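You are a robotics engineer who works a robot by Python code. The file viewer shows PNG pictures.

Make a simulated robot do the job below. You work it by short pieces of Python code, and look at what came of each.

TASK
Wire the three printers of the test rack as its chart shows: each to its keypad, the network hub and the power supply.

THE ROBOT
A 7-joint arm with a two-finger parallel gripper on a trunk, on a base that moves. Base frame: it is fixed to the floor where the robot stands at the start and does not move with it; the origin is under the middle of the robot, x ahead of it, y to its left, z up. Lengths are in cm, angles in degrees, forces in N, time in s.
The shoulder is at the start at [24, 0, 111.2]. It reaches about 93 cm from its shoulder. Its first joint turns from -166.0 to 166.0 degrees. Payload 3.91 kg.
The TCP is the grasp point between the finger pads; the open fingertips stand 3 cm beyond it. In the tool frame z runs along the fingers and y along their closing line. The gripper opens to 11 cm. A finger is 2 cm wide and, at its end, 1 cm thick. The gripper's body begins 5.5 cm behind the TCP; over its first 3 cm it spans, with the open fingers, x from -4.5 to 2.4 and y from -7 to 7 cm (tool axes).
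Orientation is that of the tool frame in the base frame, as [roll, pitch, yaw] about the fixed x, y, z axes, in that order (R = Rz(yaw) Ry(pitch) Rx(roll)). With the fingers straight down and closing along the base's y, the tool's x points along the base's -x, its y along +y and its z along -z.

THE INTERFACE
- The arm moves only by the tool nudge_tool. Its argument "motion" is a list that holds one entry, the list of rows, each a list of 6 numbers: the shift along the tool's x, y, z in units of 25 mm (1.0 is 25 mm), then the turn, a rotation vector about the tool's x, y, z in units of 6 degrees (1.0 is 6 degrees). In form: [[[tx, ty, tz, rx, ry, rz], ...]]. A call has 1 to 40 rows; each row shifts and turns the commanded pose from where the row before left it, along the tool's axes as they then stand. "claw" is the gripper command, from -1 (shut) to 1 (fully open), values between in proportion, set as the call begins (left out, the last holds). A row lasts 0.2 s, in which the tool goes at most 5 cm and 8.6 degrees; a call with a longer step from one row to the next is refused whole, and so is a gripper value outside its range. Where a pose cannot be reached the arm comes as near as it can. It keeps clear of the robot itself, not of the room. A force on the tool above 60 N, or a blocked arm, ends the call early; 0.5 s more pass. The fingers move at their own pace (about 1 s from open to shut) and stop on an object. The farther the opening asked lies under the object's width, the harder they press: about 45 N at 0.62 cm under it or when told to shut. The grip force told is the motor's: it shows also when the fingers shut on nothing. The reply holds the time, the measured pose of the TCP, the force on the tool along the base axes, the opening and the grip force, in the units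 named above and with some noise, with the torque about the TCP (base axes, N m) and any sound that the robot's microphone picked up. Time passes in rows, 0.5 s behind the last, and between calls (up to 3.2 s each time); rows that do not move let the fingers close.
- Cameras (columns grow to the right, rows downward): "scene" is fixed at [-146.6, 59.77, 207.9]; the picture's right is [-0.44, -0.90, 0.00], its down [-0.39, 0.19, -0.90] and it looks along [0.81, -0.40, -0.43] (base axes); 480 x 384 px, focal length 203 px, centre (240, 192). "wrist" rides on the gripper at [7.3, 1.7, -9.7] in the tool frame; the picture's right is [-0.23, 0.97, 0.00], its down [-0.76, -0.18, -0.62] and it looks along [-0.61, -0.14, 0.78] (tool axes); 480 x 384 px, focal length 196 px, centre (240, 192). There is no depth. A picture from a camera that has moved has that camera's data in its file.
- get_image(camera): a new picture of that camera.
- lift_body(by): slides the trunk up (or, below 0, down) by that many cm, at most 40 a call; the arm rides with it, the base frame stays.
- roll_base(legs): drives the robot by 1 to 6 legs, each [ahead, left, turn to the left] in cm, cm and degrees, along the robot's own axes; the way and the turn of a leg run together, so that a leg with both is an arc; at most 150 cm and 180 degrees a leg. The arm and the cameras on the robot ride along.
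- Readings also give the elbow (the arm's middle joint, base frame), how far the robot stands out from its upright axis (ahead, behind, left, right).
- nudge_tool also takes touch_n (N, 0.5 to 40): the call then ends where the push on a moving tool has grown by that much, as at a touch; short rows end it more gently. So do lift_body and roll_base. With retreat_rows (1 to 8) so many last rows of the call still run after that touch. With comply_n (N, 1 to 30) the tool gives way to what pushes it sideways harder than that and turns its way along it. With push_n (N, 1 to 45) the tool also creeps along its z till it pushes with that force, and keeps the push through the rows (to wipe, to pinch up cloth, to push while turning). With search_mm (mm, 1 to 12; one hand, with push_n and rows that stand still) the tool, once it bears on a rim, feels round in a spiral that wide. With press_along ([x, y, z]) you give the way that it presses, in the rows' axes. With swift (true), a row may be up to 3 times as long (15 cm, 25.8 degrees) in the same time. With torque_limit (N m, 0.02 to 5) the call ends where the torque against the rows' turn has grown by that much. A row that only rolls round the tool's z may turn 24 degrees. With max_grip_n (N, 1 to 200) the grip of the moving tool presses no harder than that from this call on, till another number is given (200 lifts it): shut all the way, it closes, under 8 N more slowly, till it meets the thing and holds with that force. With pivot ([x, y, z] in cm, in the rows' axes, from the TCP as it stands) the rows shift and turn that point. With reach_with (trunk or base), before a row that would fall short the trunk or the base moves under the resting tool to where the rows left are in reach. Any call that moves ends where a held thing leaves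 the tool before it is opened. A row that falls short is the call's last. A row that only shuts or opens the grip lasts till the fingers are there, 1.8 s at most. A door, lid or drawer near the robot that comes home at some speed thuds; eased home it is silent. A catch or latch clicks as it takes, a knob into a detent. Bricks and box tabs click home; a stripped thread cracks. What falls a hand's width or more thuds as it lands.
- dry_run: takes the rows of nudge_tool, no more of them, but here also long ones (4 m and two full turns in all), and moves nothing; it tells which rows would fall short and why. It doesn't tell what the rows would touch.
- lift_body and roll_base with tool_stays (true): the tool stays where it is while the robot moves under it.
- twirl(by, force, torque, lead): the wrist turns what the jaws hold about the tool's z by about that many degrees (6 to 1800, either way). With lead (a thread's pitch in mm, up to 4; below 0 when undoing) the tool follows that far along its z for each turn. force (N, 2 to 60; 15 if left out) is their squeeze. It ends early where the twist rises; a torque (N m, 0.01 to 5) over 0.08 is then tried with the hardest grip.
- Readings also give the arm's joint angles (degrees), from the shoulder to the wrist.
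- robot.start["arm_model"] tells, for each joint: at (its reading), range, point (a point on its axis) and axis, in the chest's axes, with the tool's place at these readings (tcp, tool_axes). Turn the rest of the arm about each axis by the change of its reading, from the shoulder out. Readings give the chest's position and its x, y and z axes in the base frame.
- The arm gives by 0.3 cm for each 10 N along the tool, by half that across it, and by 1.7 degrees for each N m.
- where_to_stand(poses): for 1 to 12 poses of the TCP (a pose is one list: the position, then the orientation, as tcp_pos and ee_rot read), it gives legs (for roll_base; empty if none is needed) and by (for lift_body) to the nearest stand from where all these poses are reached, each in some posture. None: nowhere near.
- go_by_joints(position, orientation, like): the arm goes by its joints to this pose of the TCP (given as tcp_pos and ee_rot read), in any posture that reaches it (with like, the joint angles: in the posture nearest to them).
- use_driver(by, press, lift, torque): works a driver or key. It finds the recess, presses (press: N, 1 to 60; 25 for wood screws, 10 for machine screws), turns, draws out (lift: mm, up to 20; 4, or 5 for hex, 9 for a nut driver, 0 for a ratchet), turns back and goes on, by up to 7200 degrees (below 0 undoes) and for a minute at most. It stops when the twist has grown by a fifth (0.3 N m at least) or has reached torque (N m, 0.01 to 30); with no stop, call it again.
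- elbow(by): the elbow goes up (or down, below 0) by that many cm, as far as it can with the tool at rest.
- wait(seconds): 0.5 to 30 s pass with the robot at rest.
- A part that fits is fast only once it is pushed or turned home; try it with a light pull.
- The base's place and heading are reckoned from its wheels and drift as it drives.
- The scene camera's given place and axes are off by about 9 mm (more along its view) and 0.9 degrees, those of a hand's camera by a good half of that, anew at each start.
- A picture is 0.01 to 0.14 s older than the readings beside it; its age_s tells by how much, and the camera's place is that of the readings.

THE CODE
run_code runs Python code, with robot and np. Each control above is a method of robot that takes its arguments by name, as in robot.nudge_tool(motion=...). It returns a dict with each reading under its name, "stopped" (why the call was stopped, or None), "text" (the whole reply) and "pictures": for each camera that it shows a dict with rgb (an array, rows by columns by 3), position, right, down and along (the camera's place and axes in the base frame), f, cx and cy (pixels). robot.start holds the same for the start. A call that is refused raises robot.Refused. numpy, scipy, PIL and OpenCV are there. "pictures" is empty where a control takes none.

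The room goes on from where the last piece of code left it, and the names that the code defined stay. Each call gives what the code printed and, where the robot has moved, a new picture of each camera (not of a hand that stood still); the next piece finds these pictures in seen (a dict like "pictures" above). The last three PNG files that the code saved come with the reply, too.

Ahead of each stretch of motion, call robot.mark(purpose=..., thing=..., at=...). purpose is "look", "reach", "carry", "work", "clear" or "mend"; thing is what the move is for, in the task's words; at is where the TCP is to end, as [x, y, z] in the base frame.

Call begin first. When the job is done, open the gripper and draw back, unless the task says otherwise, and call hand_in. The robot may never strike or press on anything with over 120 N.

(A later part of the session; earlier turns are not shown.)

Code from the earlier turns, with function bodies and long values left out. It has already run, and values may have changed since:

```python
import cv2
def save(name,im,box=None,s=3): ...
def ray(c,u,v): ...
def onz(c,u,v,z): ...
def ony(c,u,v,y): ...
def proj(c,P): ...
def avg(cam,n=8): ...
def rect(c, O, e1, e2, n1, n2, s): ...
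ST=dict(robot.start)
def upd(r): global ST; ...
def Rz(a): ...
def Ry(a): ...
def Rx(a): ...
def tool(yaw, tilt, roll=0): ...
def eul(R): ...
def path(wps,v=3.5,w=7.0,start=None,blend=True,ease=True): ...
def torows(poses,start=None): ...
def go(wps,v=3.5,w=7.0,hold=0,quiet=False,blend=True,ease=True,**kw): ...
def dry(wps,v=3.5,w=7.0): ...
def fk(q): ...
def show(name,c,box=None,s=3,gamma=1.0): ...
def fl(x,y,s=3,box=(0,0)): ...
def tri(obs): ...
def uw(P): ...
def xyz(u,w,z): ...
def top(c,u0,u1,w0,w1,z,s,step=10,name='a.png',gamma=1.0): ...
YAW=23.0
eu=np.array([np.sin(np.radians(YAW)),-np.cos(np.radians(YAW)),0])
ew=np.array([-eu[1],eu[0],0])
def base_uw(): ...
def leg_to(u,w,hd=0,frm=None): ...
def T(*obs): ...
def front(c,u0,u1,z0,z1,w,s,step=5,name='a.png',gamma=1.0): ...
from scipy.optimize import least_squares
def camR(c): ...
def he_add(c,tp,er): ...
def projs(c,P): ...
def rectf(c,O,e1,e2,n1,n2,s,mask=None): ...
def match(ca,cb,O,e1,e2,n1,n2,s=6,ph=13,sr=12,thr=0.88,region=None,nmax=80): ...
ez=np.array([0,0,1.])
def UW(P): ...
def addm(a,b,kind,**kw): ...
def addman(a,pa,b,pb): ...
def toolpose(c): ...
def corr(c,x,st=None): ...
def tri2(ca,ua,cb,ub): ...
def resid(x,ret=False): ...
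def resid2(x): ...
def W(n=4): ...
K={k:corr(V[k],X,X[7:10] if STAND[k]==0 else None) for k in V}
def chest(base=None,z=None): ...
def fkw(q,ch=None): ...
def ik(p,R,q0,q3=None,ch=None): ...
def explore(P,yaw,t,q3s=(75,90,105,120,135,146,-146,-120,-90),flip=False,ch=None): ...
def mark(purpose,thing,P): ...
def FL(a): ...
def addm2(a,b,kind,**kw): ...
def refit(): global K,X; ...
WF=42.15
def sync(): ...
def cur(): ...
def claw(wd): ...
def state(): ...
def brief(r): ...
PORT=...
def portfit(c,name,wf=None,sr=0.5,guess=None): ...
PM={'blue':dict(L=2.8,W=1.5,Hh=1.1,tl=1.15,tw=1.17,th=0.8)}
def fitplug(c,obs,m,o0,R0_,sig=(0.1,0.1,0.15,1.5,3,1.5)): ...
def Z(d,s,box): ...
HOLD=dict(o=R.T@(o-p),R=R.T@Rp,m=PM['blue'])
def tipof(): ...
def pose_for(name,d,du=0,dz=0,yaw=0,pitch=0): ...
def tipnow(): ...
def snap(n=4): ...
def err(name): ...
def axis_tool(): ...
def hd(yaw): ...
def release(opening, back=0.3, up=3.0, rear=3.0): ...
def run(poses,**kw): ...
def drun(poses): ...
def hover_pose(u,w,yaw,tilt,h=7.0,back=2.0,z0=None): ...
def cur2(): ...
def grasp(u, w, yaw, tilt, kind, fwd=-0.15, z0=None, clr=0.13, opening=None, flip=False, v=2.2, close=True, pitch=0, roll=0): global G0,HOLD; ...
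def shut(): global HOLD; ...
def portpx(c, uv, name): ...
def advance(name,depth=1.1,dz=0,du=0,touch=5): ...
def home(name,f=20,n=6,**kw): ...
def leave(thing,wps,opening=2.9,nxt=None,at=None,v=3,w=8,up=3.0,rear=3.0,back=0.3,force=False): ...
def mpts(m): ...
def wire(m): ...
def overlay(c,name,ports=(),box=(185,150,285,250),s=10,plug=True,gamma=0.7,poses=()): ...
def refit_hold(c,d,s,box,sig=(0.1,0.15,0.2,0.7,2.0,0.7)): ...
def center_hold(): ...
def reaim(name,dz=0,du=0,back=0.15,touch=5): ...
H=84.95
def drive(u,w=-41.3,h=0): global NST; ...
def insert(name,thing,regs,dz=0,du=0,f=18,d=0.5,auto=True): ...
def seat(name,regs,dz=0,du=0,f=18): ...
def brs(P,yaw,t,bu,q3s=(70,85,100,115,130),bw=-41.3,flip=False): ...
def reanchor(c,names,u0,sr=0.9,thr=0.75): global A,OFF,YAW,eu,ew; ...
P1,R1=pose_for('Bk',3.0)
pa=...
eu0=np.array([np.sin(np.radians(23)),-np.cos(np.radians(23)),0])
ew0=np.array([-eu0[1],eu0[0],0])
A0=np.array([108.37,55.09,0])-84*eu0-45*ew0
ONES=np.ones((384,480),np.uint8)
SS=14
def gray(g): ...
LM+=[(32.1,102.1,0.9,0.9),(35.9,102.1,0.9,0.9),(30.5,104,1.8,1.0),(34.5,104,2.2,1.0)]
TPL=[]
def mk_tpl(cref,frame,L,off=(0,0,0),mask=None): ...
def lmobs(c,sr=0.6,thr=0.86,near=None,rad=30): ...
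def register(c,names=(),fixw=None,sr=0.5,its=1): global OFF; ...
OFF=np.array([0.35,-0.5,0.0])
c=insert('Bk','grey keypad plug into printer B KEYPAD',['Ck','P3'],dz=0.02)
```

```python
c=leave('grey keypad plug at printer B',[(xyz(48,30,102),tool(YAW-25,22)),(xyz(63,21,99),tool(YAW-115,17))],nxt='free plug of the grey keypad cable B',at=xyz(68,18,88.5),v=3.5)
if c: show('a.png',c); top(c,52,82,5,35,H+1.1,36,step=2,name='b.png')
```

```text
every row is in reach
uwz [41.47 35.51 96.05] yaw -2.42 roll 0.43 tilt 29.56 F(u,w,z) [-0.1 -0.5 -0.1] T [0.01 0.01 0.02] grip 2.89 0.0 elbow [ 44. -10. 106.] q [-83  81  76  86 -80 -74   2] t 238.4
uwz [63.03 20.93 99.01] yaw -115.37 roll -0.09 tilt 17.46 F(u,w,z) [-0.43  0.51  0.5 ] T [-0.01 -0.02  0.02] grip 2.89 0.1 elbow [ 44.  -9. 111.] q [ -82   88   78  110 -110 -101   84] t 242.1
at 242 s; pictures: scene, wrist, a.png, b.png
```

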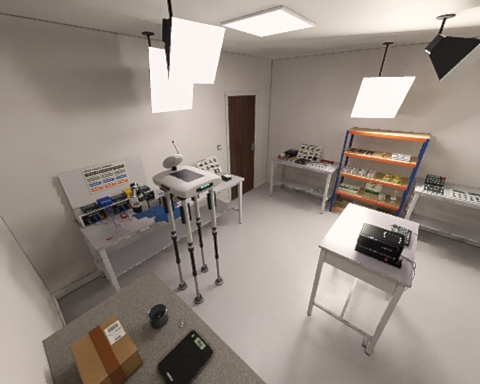

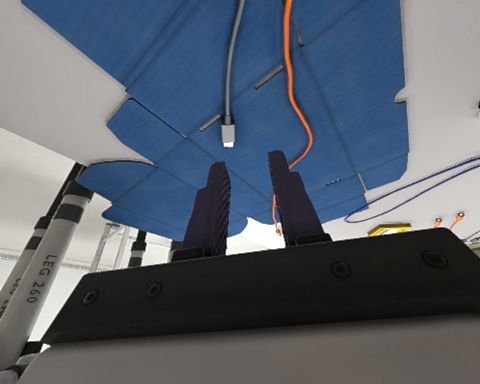

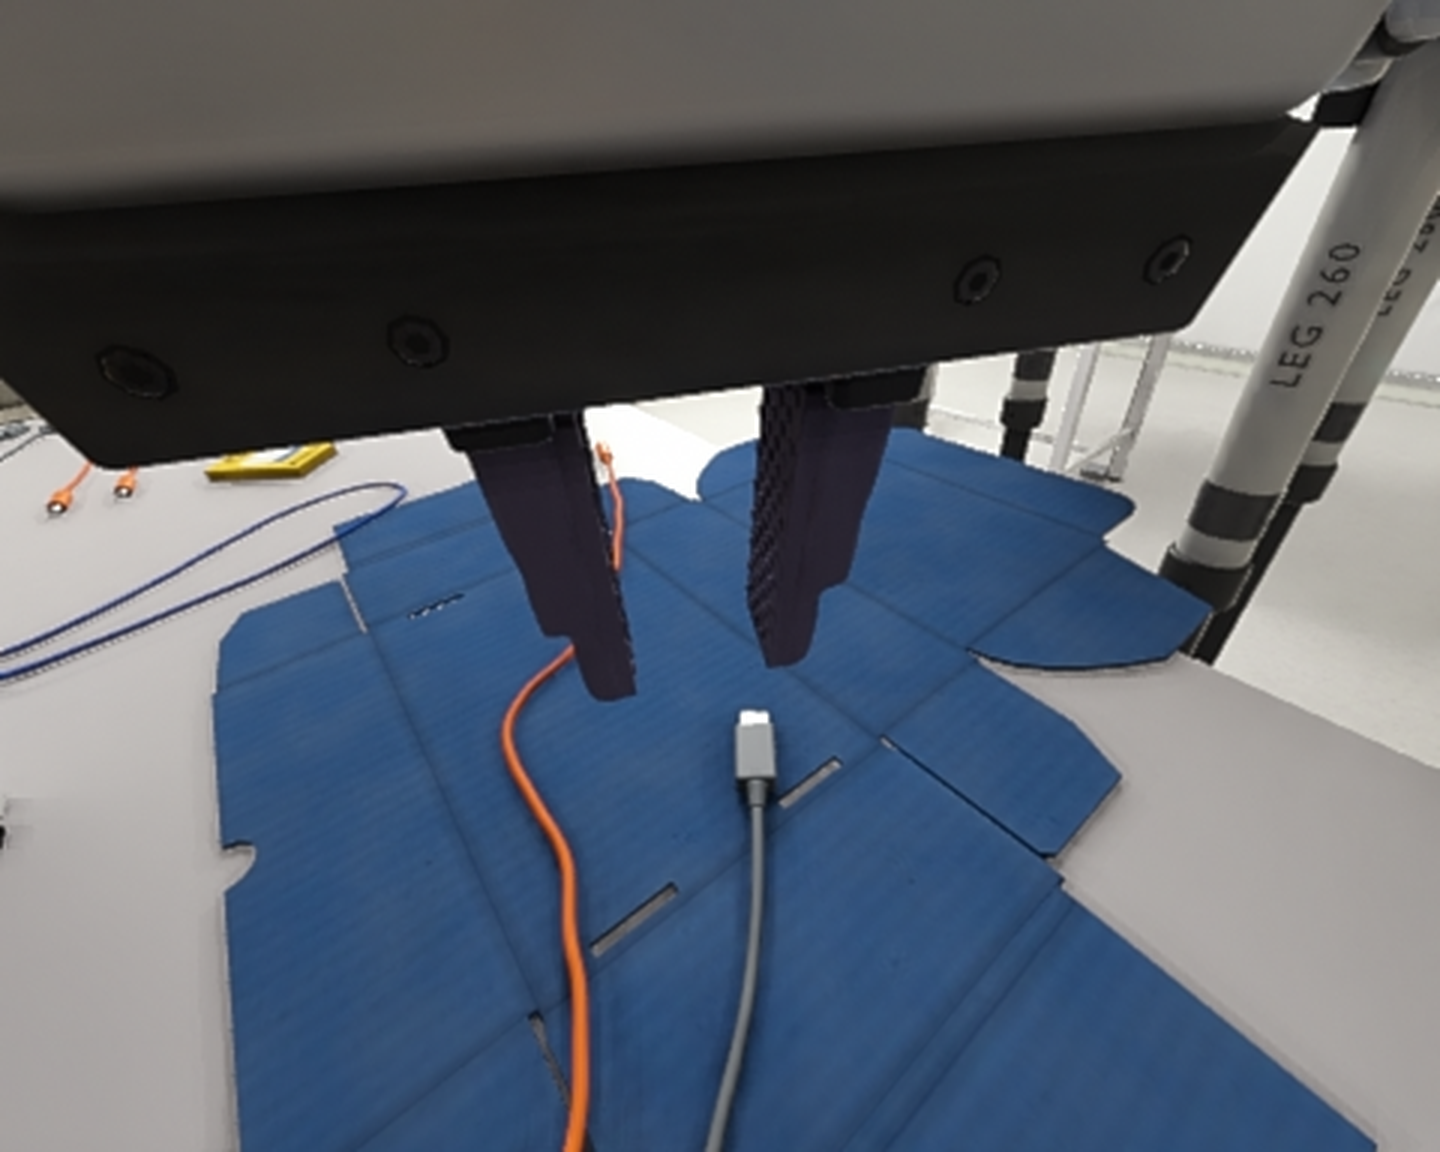

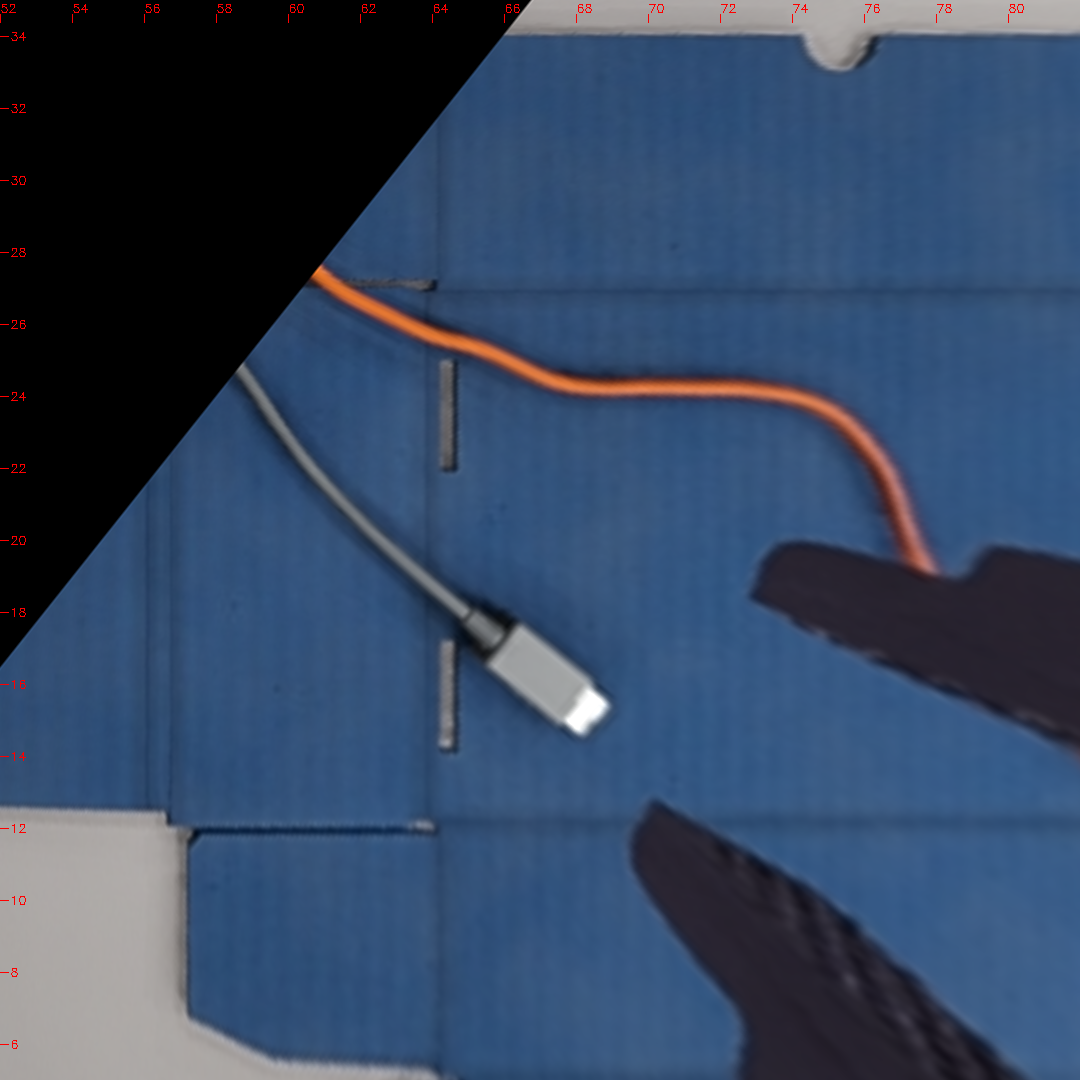

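```python
c=grasp(65.95,17.15,-129.5,20,'grey',fwd=0.25,z0=H+0.18,clr=0.18); center_hold()
overlay(c,'c.png',box=(185,150,285,250),s=10)
if 1.35<ST['grip_width']<1.6:
    p,R=cur(); P1,R1=pose_for('KB',3.0)
    pa=path([(p+3.5*ez,R),(xyz(61,20,99),tool(YAW-80,20)),(xyz(52,27,105),tool(YAW-20,20)),(P1-2*ew+0.5*ez,R1),(P1,R1)],v=2.8,w=8)
    if drun(pa):
        mark('carry','grey keypad plug to keypad B',pose_for('KB',-0.95)[0])
        r=run(pa); c=snap(); register(c,['N3','P1','P2','P3','Ck'],its=2); print(err('KB')); show('b.png',c); overlay(c,'a.png',['KB'])
```

```text
uwz [66.29 17.16 88.64] yaw -129.43 roll 0.17 tilt 19.97 F(u,w,z) [-0.33 -0.51  0.4 ] T [ 0.02 -0.01 -0.03] grip 2.89 0.0 elbow [ 44. -10. 105.] q [ -84   79   89  117 -101  -98   94] t 243.9
uwz [66.28 17.15 88.65] yaw -129.43 roll 0.18 tilt 19.97 F(u,w,z) [-0.05  0.13  0.  ] T [ 0.01 -0.03  0.  ] grip 1.46 44.9 elbow [ 44. -10. 105.] q [ -84   79   89  117 -101  -98   94] t 244.7
   > mean force: [-0.13, 0.14, -0.2]
hold [ 1.29 -0.22  2.8 ]
every row is in reach
uwz [ 48.31  35.2  103.18] yaw -0.19 roll 0.21 tilt 19.96 F(u,w,z) [ 0.33 -0.25 -0.3 ] T [ 0.   -0.02  0.  ] grip 1.46 44.8 elbow [ 45.  -7. 117.] q [-79  99  82  88 -95 -78 -11] t 249.2
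OFF [ 0.49 -0.46  0.04 -0.19 -0.09] n 16 5 rms px 0.17
[-0.24 -3.14 -0.15]
at 249 s; pictures: scene, wrist, c.png, b.png, a.png
```

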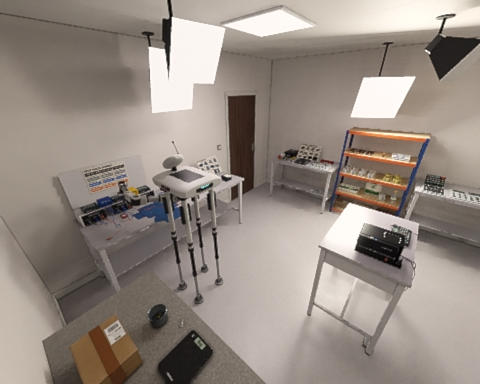

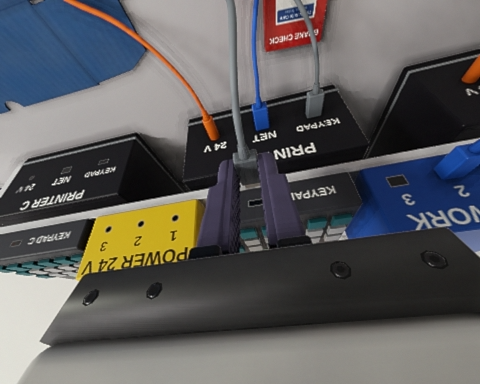

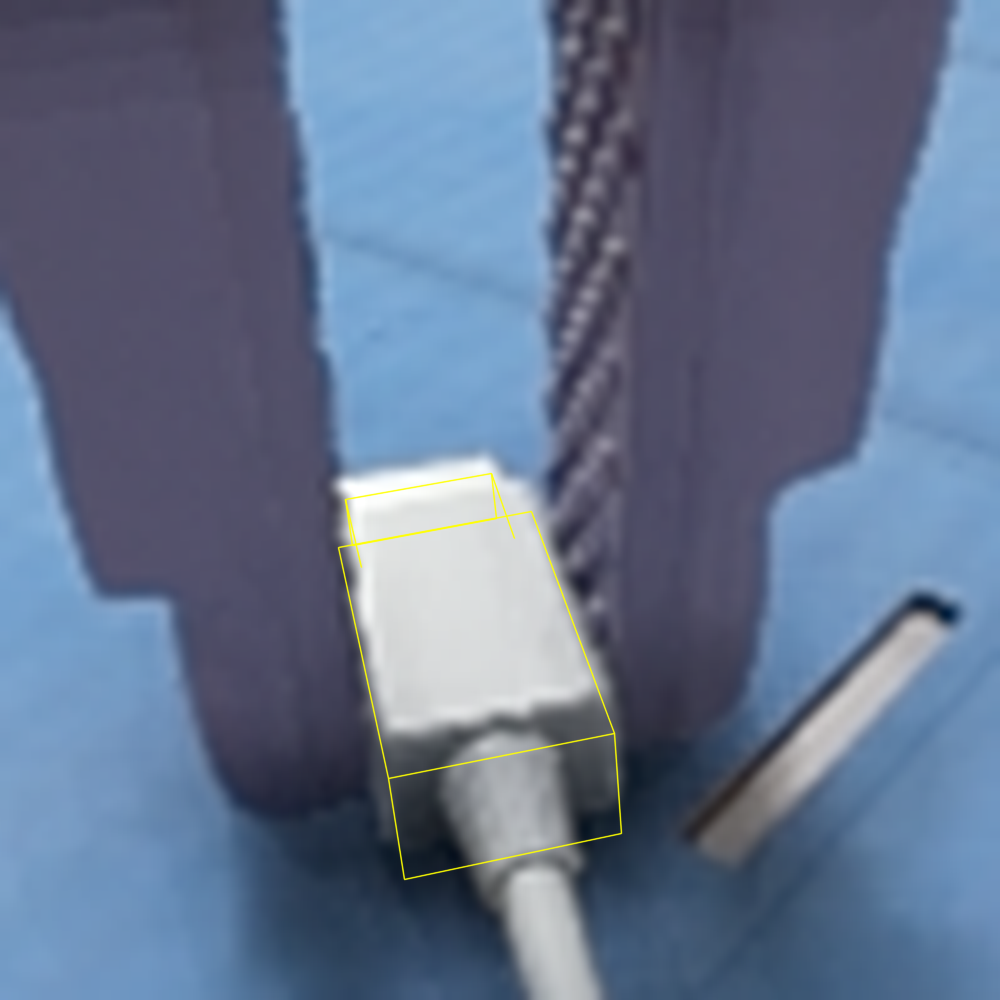

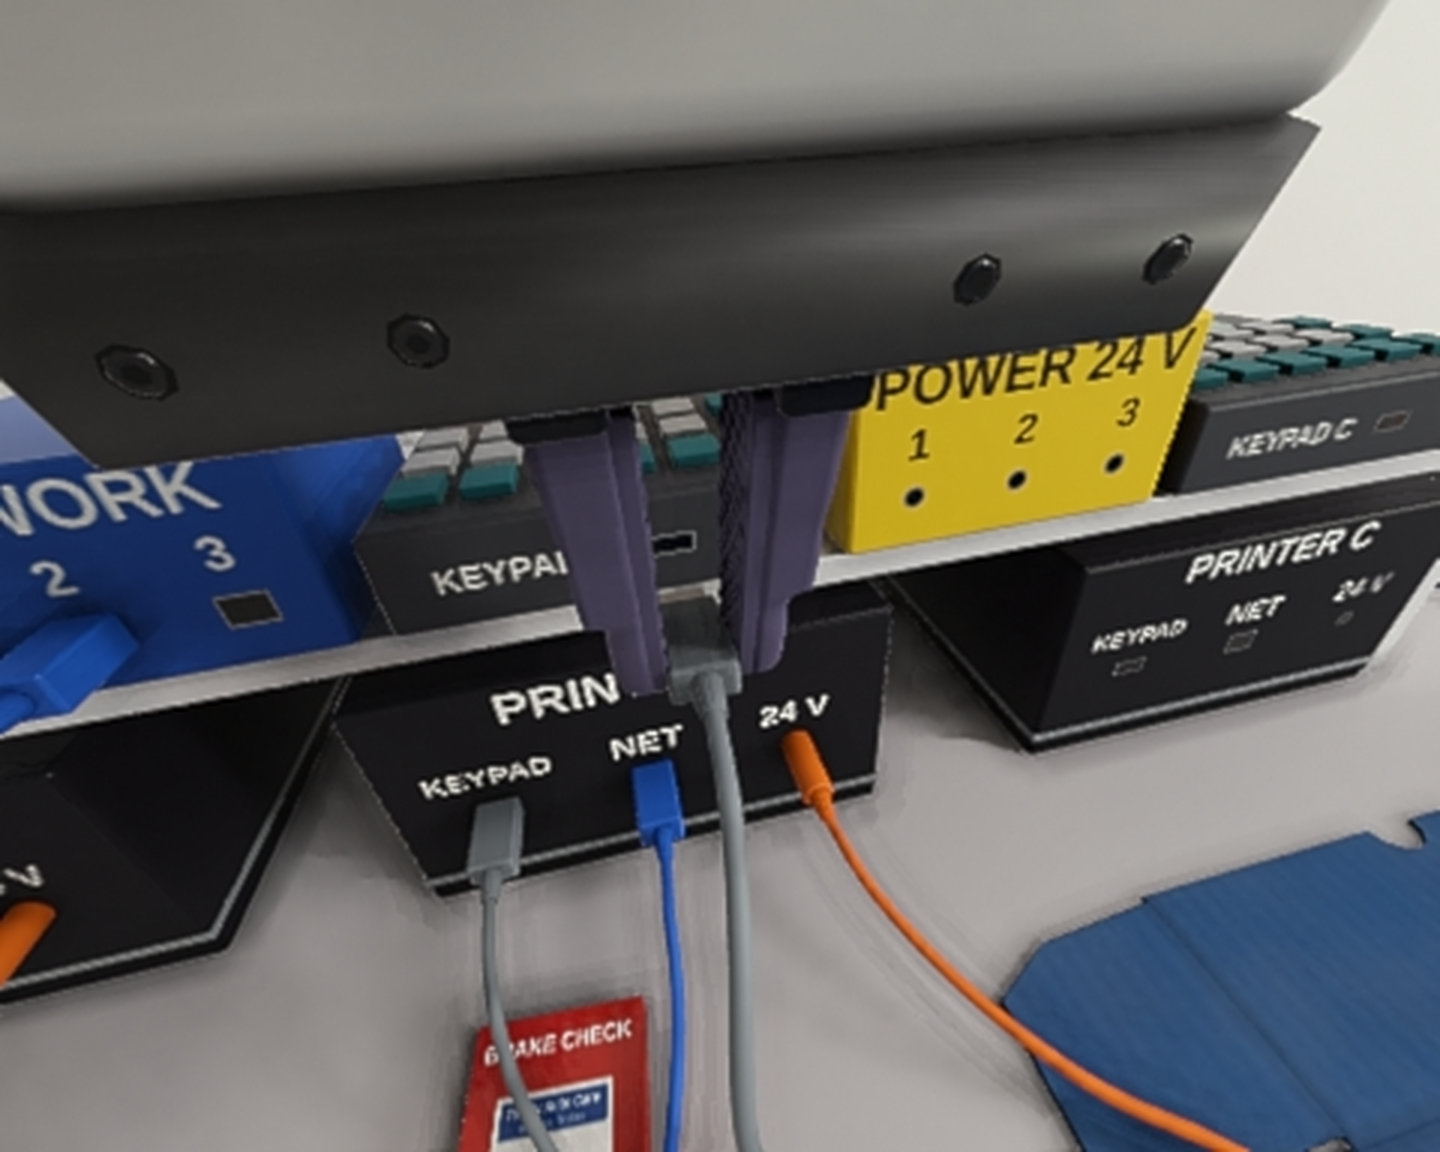

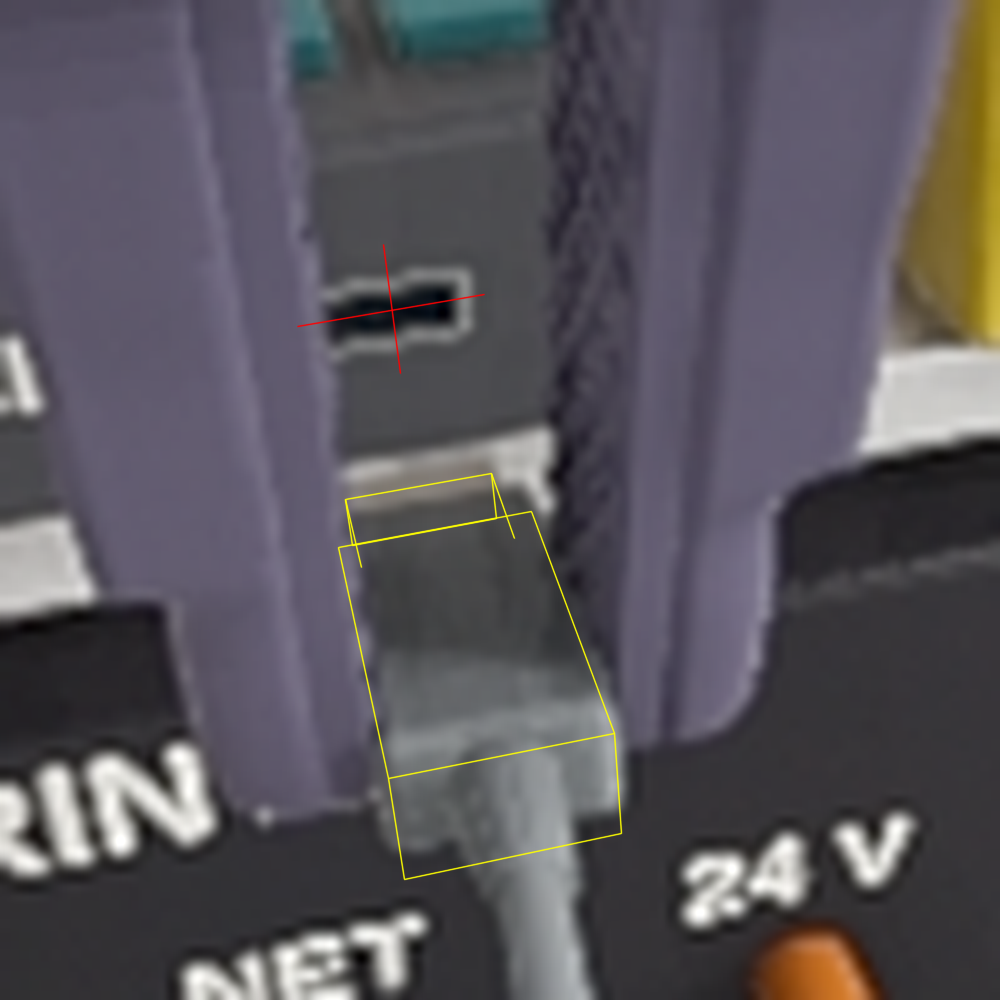

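```python
import inspect
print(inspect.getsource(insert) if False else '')
pts=dict(tTR=(490,455),TFR=(528,483),TRL=(385,738),TRR=(610,692),BRL=(398,852),BRR=(620,806))
print(HOLD)
r=refit_hold(c,pts,10,(185,150),sig=(0.12,0.05,0.2,0.5,1.0,0.5))
print(HOLD)
print(err('KB'))
overlay(c,'ov.png',['KB','N3','P1'])
state()
```

```text
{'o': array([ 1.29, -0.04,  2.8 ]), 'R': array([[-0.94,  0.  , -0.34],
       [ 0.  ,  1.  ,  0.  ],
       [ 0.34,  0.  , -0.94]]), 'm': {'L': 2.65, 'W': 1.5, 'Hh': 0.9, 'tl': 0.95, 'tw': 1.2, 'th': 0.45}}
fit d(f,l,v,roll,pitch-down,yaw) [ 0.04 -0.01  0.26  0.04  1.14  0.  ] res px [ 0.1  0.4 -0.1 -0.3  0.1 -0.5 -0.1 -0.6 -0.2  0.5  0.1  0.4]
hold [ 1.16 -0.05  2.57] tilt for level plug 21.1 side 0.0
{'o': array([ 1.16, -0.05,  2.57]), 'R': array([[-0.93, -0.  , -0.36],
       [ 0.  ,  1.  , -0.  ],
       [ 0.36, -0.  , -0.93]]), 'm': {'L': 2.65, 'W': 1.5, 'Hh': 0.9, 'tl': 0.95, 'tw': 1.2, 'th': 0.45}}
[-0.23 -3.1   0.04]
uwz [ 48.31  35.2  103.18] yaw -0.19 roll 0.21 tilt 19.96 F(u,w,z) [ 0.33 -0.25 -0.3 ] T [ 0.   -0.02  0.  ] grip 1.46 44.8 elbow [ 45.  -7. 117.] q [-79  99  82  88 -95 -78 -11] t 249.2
at 249 s; pictures: ov.png
```

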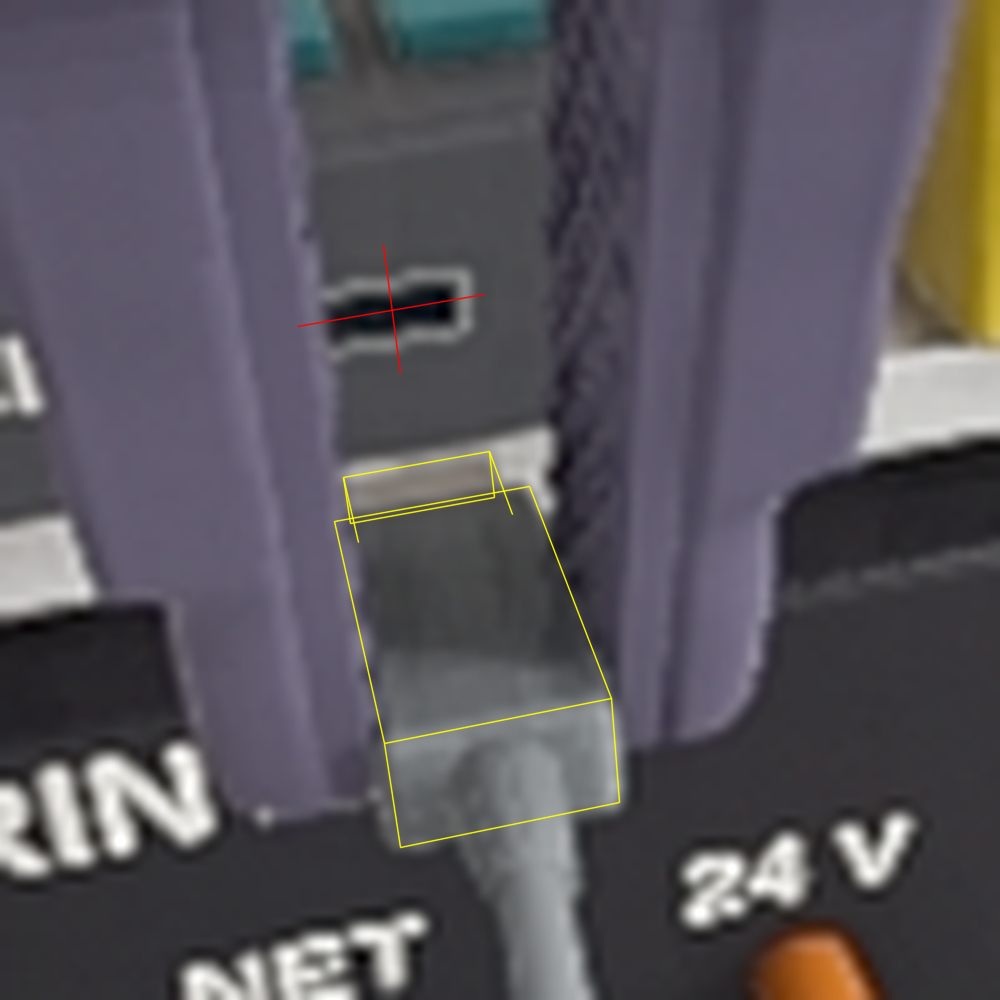

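```python
c=insert('KB','grey keypad plug into keypad B',['N3','P1','P2','P3','Ck'],dz=0.02)
```

```text
OFF [ 0.34 -0.47  0.03 -0.05 -0.05] n 16 5 rms px 0.16
near [ 0.12 -0.48  0.13]
uwz [ 48.56  38.6  103.  ] yaw 0.14 roll -0.02 tilt 20.95 F(u,w,z) [0.8  3.14 0.3 ] T [ 0.07 -0.03 -0.02] grip 1.46 45.1 elbow [ 46.  -5. 117.] q [-74  99  84  82 -94 -77 -10] t 251.8
stopped in row 5: the force on the tool  []
OFF [ 0.52 -0.52  0.05 -0.17  0.04] n 16 5 rms px 0.16
touch [-0.02  0.4  -0.09]
uwz [ 48.48  39.17 103.09] yaw 0.06 roll -0.10 tilt 19.96 F(u,w,z) [  4.41 -16.13   0.1 ] T [-0.42 -0.15 -0.09] grip 1.46 44.6 elbow [ 46.  -3. 117.] q [-72  99  84  80 -94 -78  -9] t 253.4
   > mean force: [-6.94, -7.05, -0.5]
   > heard: snap
err [-0.09  0.92 -0.07]
OFF [ 0.45 -0.55  0.08 -0.15  0.1 ] n 16 5 rms px 0.21
home [-0.02  0.95 -0.1 ]
at 253 s; pictures: scene, wrist, b.png, a.png
```

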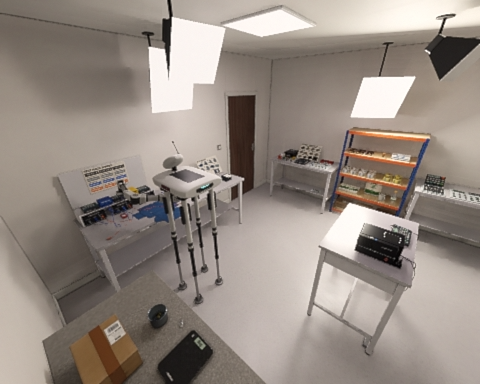

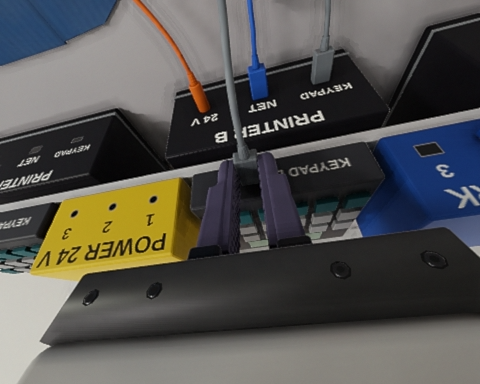

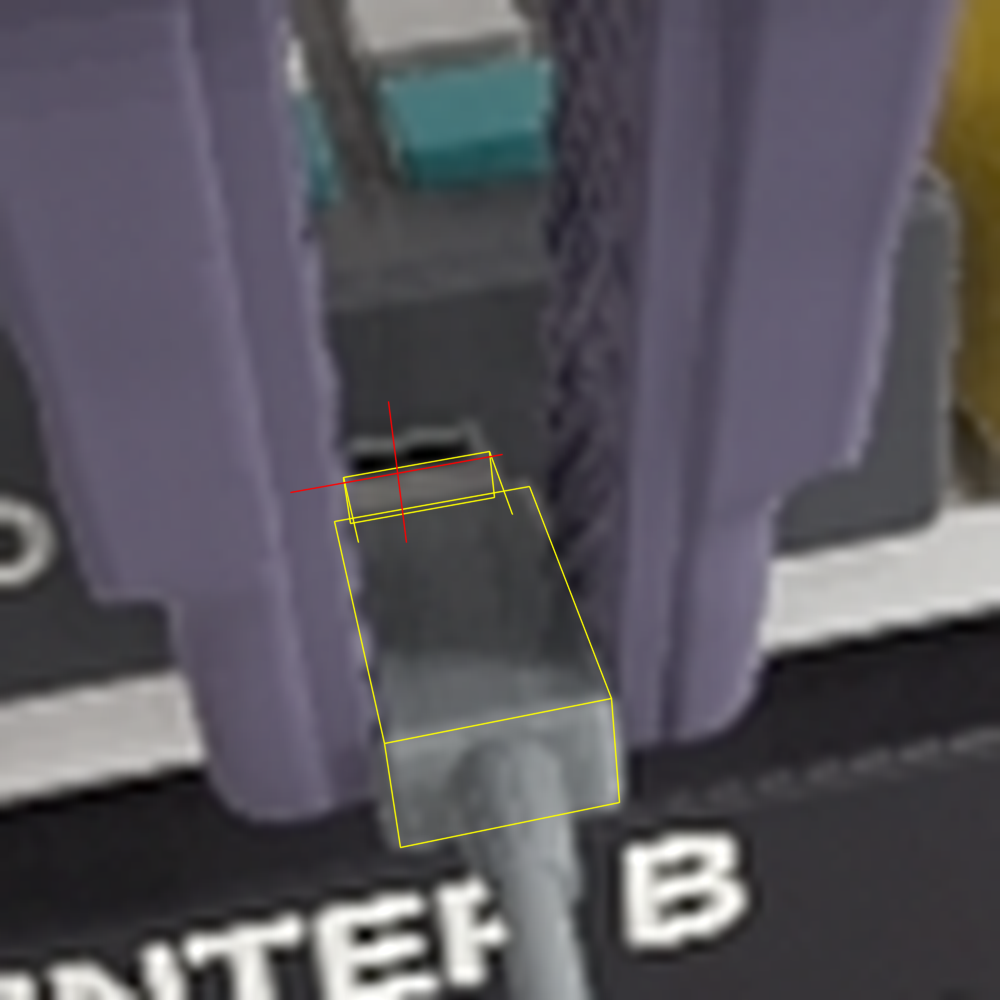

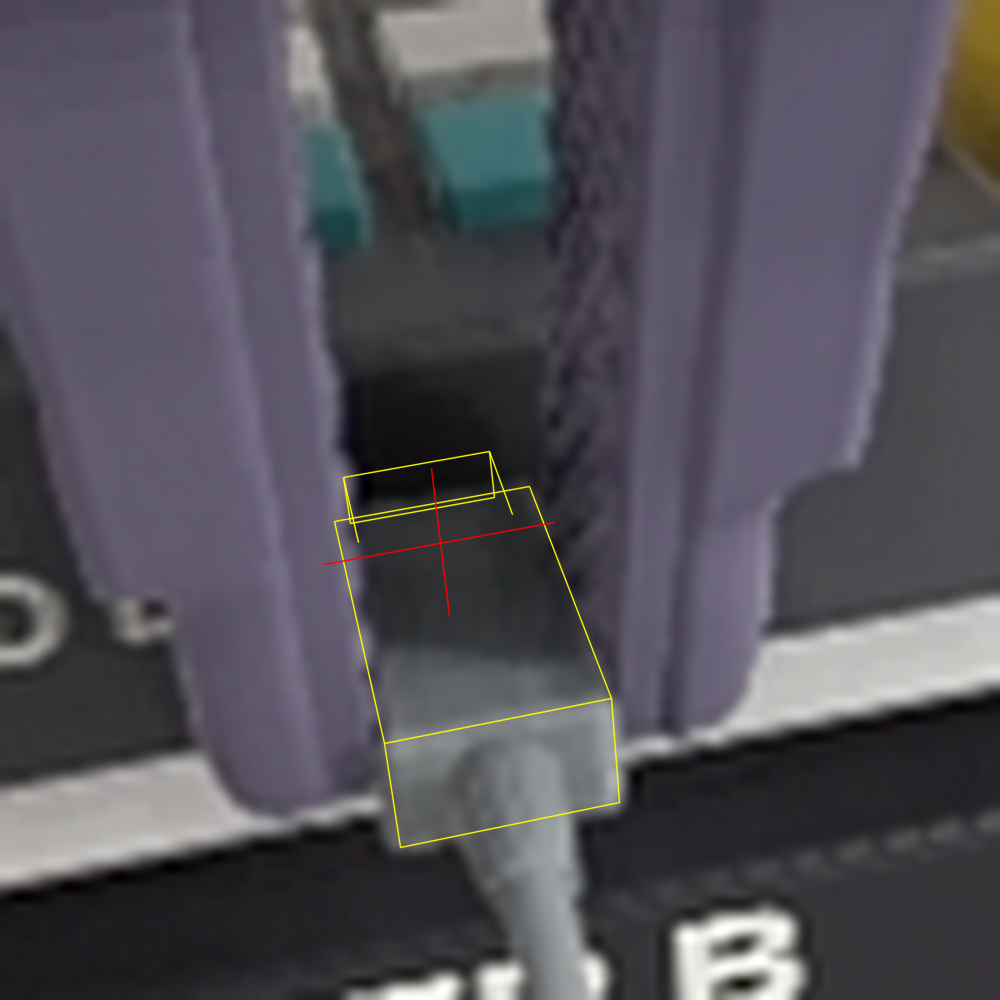

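```python
import inspect
print(base_uw())
cs=avg('scene',6)
top(cs,0,170,-15,65,H+0.5,7,10,'t.png')
```

```text
[ 78.98 -41.53   0.04]
at 253 s; pictures: t.png
```

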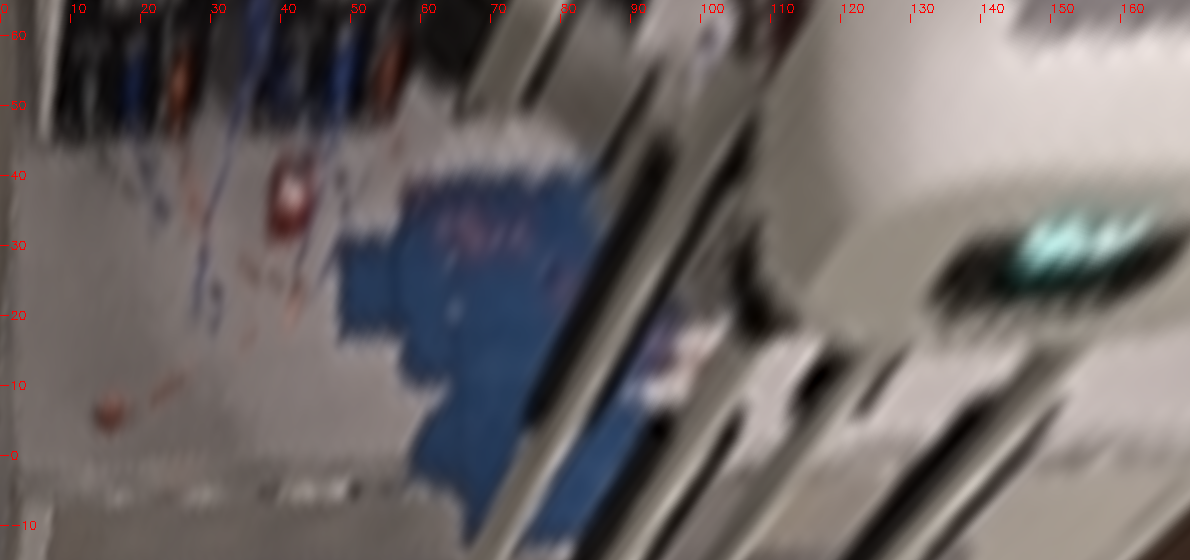

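```python
print(PM)
for bu in (79,70,66,62):
    print('base',bu)
    print(' grasp A'); brs((17,3,H+3.3),110,20,bu,q3s=(85,100,115))
    print(' P1'); brs((56.3,38,103),0,20,bu,q3s=(85,100))
    print(' blueX'); brs((95.2,48,H+3.3),20,30,bu,q3s=(85,100))
    print(' N3'); brs((35.9,38,103),0,20,bu,q3s=(85,100))
```

```text
{'blue': {'L': 2.7, 'W': 1.5, 'Hh': 1.1, 'tl': 1.0, 'tw': 1.17, 'th': 0.8}, 'grey': {'L': 2.65, 'W': 1.5, 'Hh': 0.9, 'tl': 0.95, 'tw': 1.2, 'th': 0.45}, 'orange': {'L': 2.8, 'W': 1.15, 'Hh': 1.15, 'tl': 0.8, 'tw': 0.55, 'th': 0.55, 'round': True}}
base 79
 grasp A
    79 [-108.   82.   85.   79.  -61.  -90.  -81.] elbow [ 44. -24. 106.]
    79 [-107.   94.  100.   79.  -76.  -79.  -85.] elbow [ 44. -24. 113.]
    79 [-103.  105.  115.   79.  -90.  -67.  -87.] elbow [ 44. -22. 119.]
 P1
    79 [-73. 102.  85.  94. -95. -75. -22.] elbow [ 46.  -4. 119.]
    79 [ -73.  118.  100.   94. -112.  -60.  -18.] elbow [ 49.  -4. 127.]
 blueX
    79 [-21.  79.  85.  82. -49. -88. -79.] elbow [ 69.  17. 105.]
    79 [-21.  92. 100.  82. -63. -77. -87.] elbow [ 69.  18. 112.]
 N3
    79 [-73.  99.  85.  61. -99. -79.  11.] elbow [ 46.  -3. 117.]
    79 [ -73.  107.  100.   61. -115.  -70.   14.] elbow [ 47.  -3. 121.]
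base 70
 grasp A
    70 [-114.   78.   85.  100.  -59.  -98.  -92.] elbow [ 36. -28. 104.]
    70 [-113.   96.  100.  100.  -74.  -82.  -99.] elbow [ 36. -28. 114.]
    70 [-108.  111.  115.  100.  -87.  -66. -102.] elbow [ 37. -25. 123.]
 P1
    70 [-68. 104.  85. 101. -94. -76. -35.] elbow [ 39.  -1. 120.]
    70 [ -67.  122.  100.  101. -110.  -58.  -31.] elbow [ 43.  -2. 129.]
 blueX
    70 [ -8.  81.  85.  71. -50. -88. -83.] elbow [ 68.  19. 106.]
    70 [ -8.  92. 100.  71. -64. -79. -88.] elbow [ 69.  19. 111.]
 N3
    70 [-76. 100.  85.  79. -97. -77.  -5.] elbow [ 37.  -5. 118.]
    70 [ -75.  112.  100.   79. -113.  -65.   -1.] elbow [ 38.  -5. 124.]
base 66
 grasp A
    66 [-116.   76.   85.  108.  -58. -102.  -97.] elbow [ 33. -29. 103.]
    66 [-115.   97.  100.  108.  -74.  -83. -105.] elbow [ 32. -29. 115.]
    66 [-109.  114.  115.  108.  -86.  -65. -108.] elbow [ 33. -25. 124.]
 P1
    66 [-65. 105.  85. 103. -93. -76. -41.] elbow [ 36.   1. 120.]
    66 [ -64.  123.  100.  103. -109.  -58.  -37.] elbow [ 40.  -0. 130.]
 blueX
    66 [ -2.  82.  85.  65. -51. -87. -83.] elbow [ 68.  19. 106.]
    66 [ -1.  91. 100.  65. -65. -79. -88.] elbow [ 69.  19. 111.]
 N3
    66 [-75. 101.  85.  85. -97. -76. -11.] elbow [ 33.  -5. 118.]
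    66 [ -75.  114.  100.   85. -113.  -63.   -7.] elbow [ 35.  -5. 125.]
base 62
 grasp A
    62 [-117.   74.   85.  115.  -57. -106. -101.] elbow [ 30. -30. 101.]
    62 [-116.   97.  100.  115.  -73.  -85. -111.] elbow [ 28. -30. 115.]
    62 [-110.  117.  115.  115.  -86.  -65. -115.] elbow [ 30. -25. 126.]
 P1
    62 [-61. 105.  85. 104. -92. -77. -46.] elbow [ 33.   3. 121.]
    62 [ -60.  124.  100.  104. -108.  -58.  -43.] elbow [ 38.   1. 131.]
 blueX
    62 [  5.  82.  85.  57. -51. -86. -83.] elbow [ 69.  18. 107.]
    62 [  5.  91. 100.  57. -66. -79. -87.] elbow [ 69.  18. 111.]
 N3
    62 [-75. 102.  85.  90. -96. -76. -17.] elbow [ 29.  -4. 119.]
    62 [ -74.  116.  100.   90. -112.  -61.  -13.] elbow [ 32.  -5. 126.]
at 253 s; pictures: none, as the robot has not moved
```

```python
Ph,Rh=hover_pose(17.5,3.5,110,20,h=7,back=2)
wps=[(xyz(44,24,109),tool(YAW+20,20)),(xyz(32,10,105),tool(YAW+70,20)),(Ph,Rh)]
c=leave('grey keypad plug in keypad B',wps,opening=2.9,nxt='orange power plug of printer A',at=Ph,up=4,rear=2.5,back=0.3)
if c is not None:
    state(); top(c,5,50,-8,30,H+0.57,22,2,'t.png')
```

```text
every row is in reach
uwz [ 48.23  36.69 106.61] yaw 0.02 roll 0.22 tilt 21.44 F(u,w,z) [ 0.18  0.68 -0.5 ] T [ 0.02  0.   -0.02] grip 2.87 0.0 elbow [ 45.  -6. 118.] q [-76 100  80  84 -96 -80 -10] t 254.9
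uwz [19.55  3.96 95.22] yaw 110.28 roll 0.49 tilt 20.21 F(u,w,z) [0.87 0.5  0.8 ] T [-0.02 -0.02 -0.03] grip 2.87 0.1 elbow [ 44. -25. 117.] q [-107  100   96   84  -81  -84  -88] t 258.8
uwz [19.55  3.96 95.22] yaw 110.28 roll 0.49 tilt 20.21 F(u,w,z) [0.87 0.5  0.8 ] T [-0.02 -0.02 -0.03] grip 2.87 0.1 elbow [ 44. -25. 117.] q [-107  100   96   84  -81  -84  -88] t 258.8
at 259 s; pictures: scene, wrist, t.png
```

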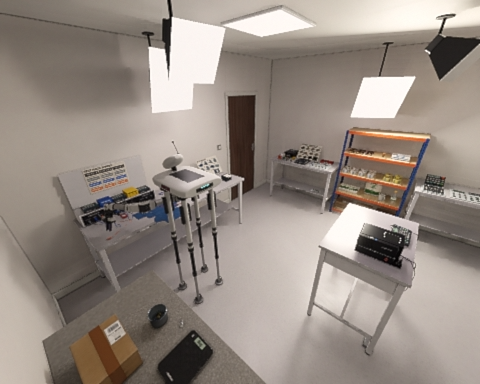

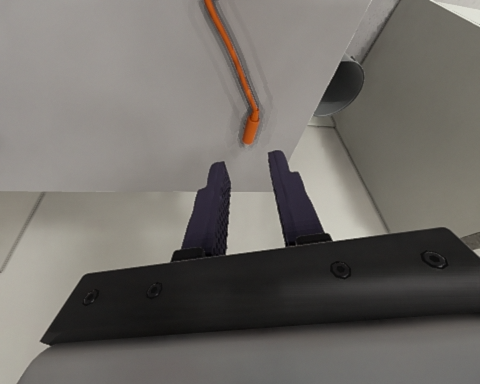

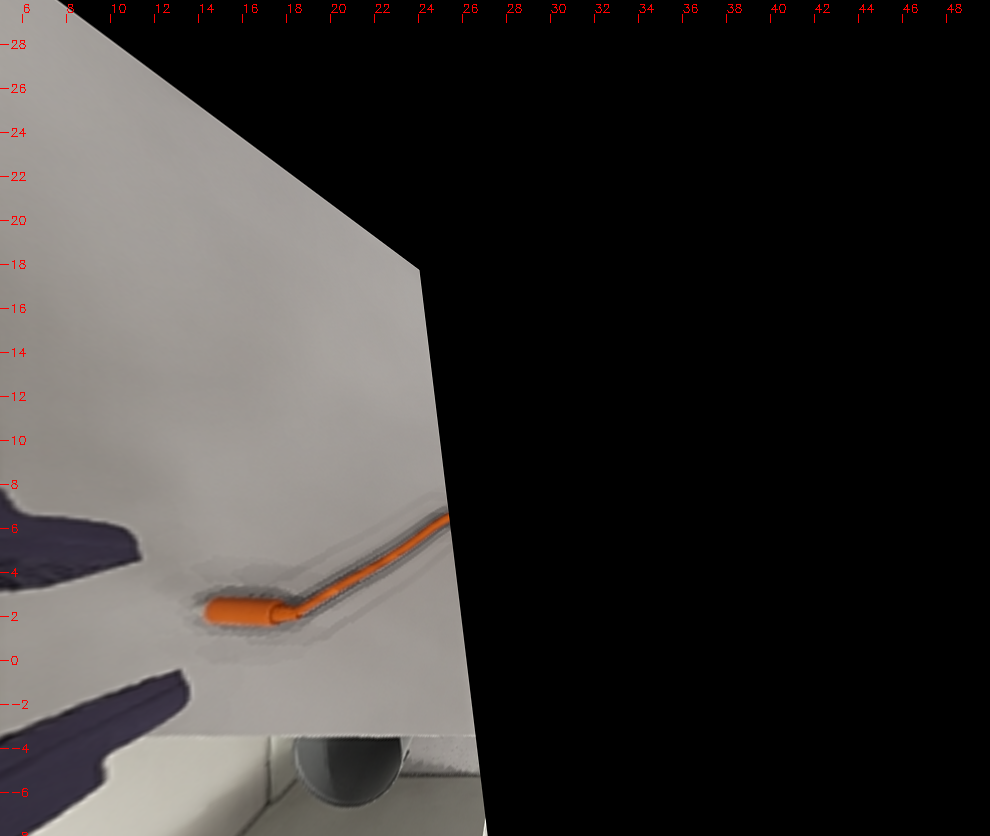

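```python
top(c,11,22,-2,7,H+0.57,90,1,'t.png')
```

```text
at 259 s; pictures: t.png
```

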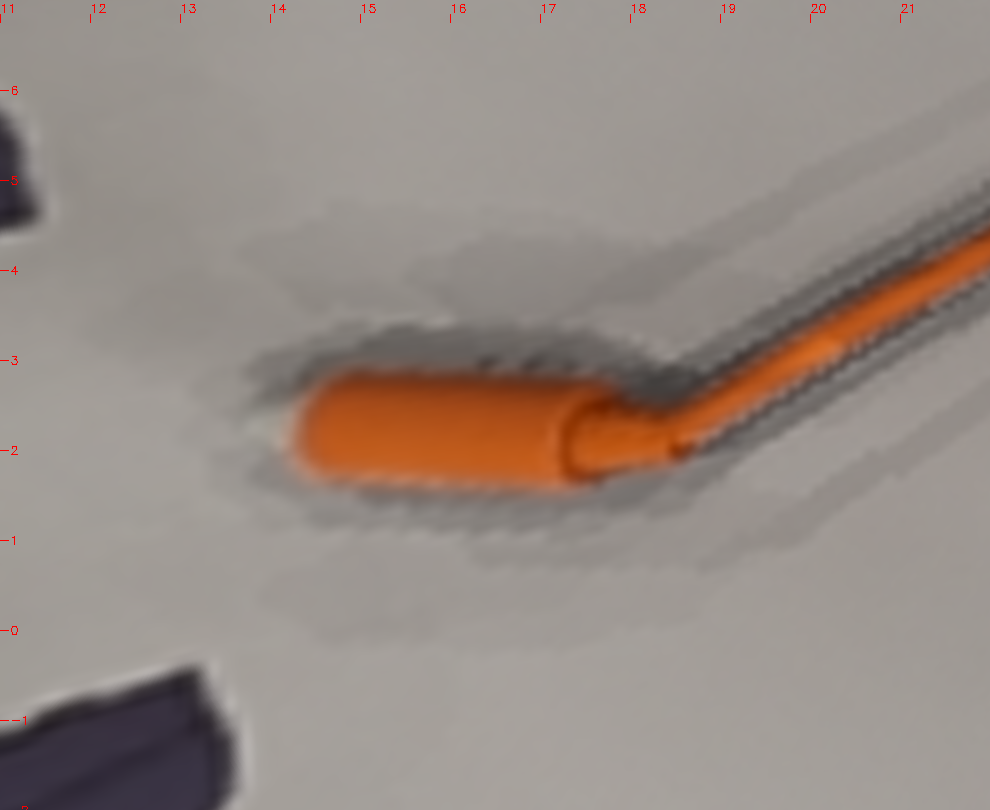

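```python
mark('reach','orange power plug of printer A',xyz(17.3,2.2,H+3.25))
c=grasp(17.55,2.19,88,21,'orange',fwd=0.25,clr=0.1)
center_hold(); overlay(c,'a.png',[])
```

```text
uwz [17.38  2.15 88.16] yaw 88.01 roll -0.03 tilt 20.80 F(u,w,z) [-0.    0.76  0.1 ] T [ 0.01 -0.02  0.03] grip 2.87 0.1 elbow [ 44. -28. 113.] q [-112   93   99   84  -75  -72  -65] t 260.4
uwz [17.41  2.17 88.16] yaw 88.01 roll -0.03 tilt 20.81 F(u,w,z) [ 0.77  0.54 -0.4 ] T [0.02 0.01 0.01] grip 0.99 44.9 elbow [ 44. -28. 113.] q [-112   93   99   84  -75  -72  -65] t 261.4
   > mean force: [0.05, -0.16, -0.04]
hold [ 1.07 -0.02  2.42]
at 261 s; pictures: scene, wrist, a.png
```

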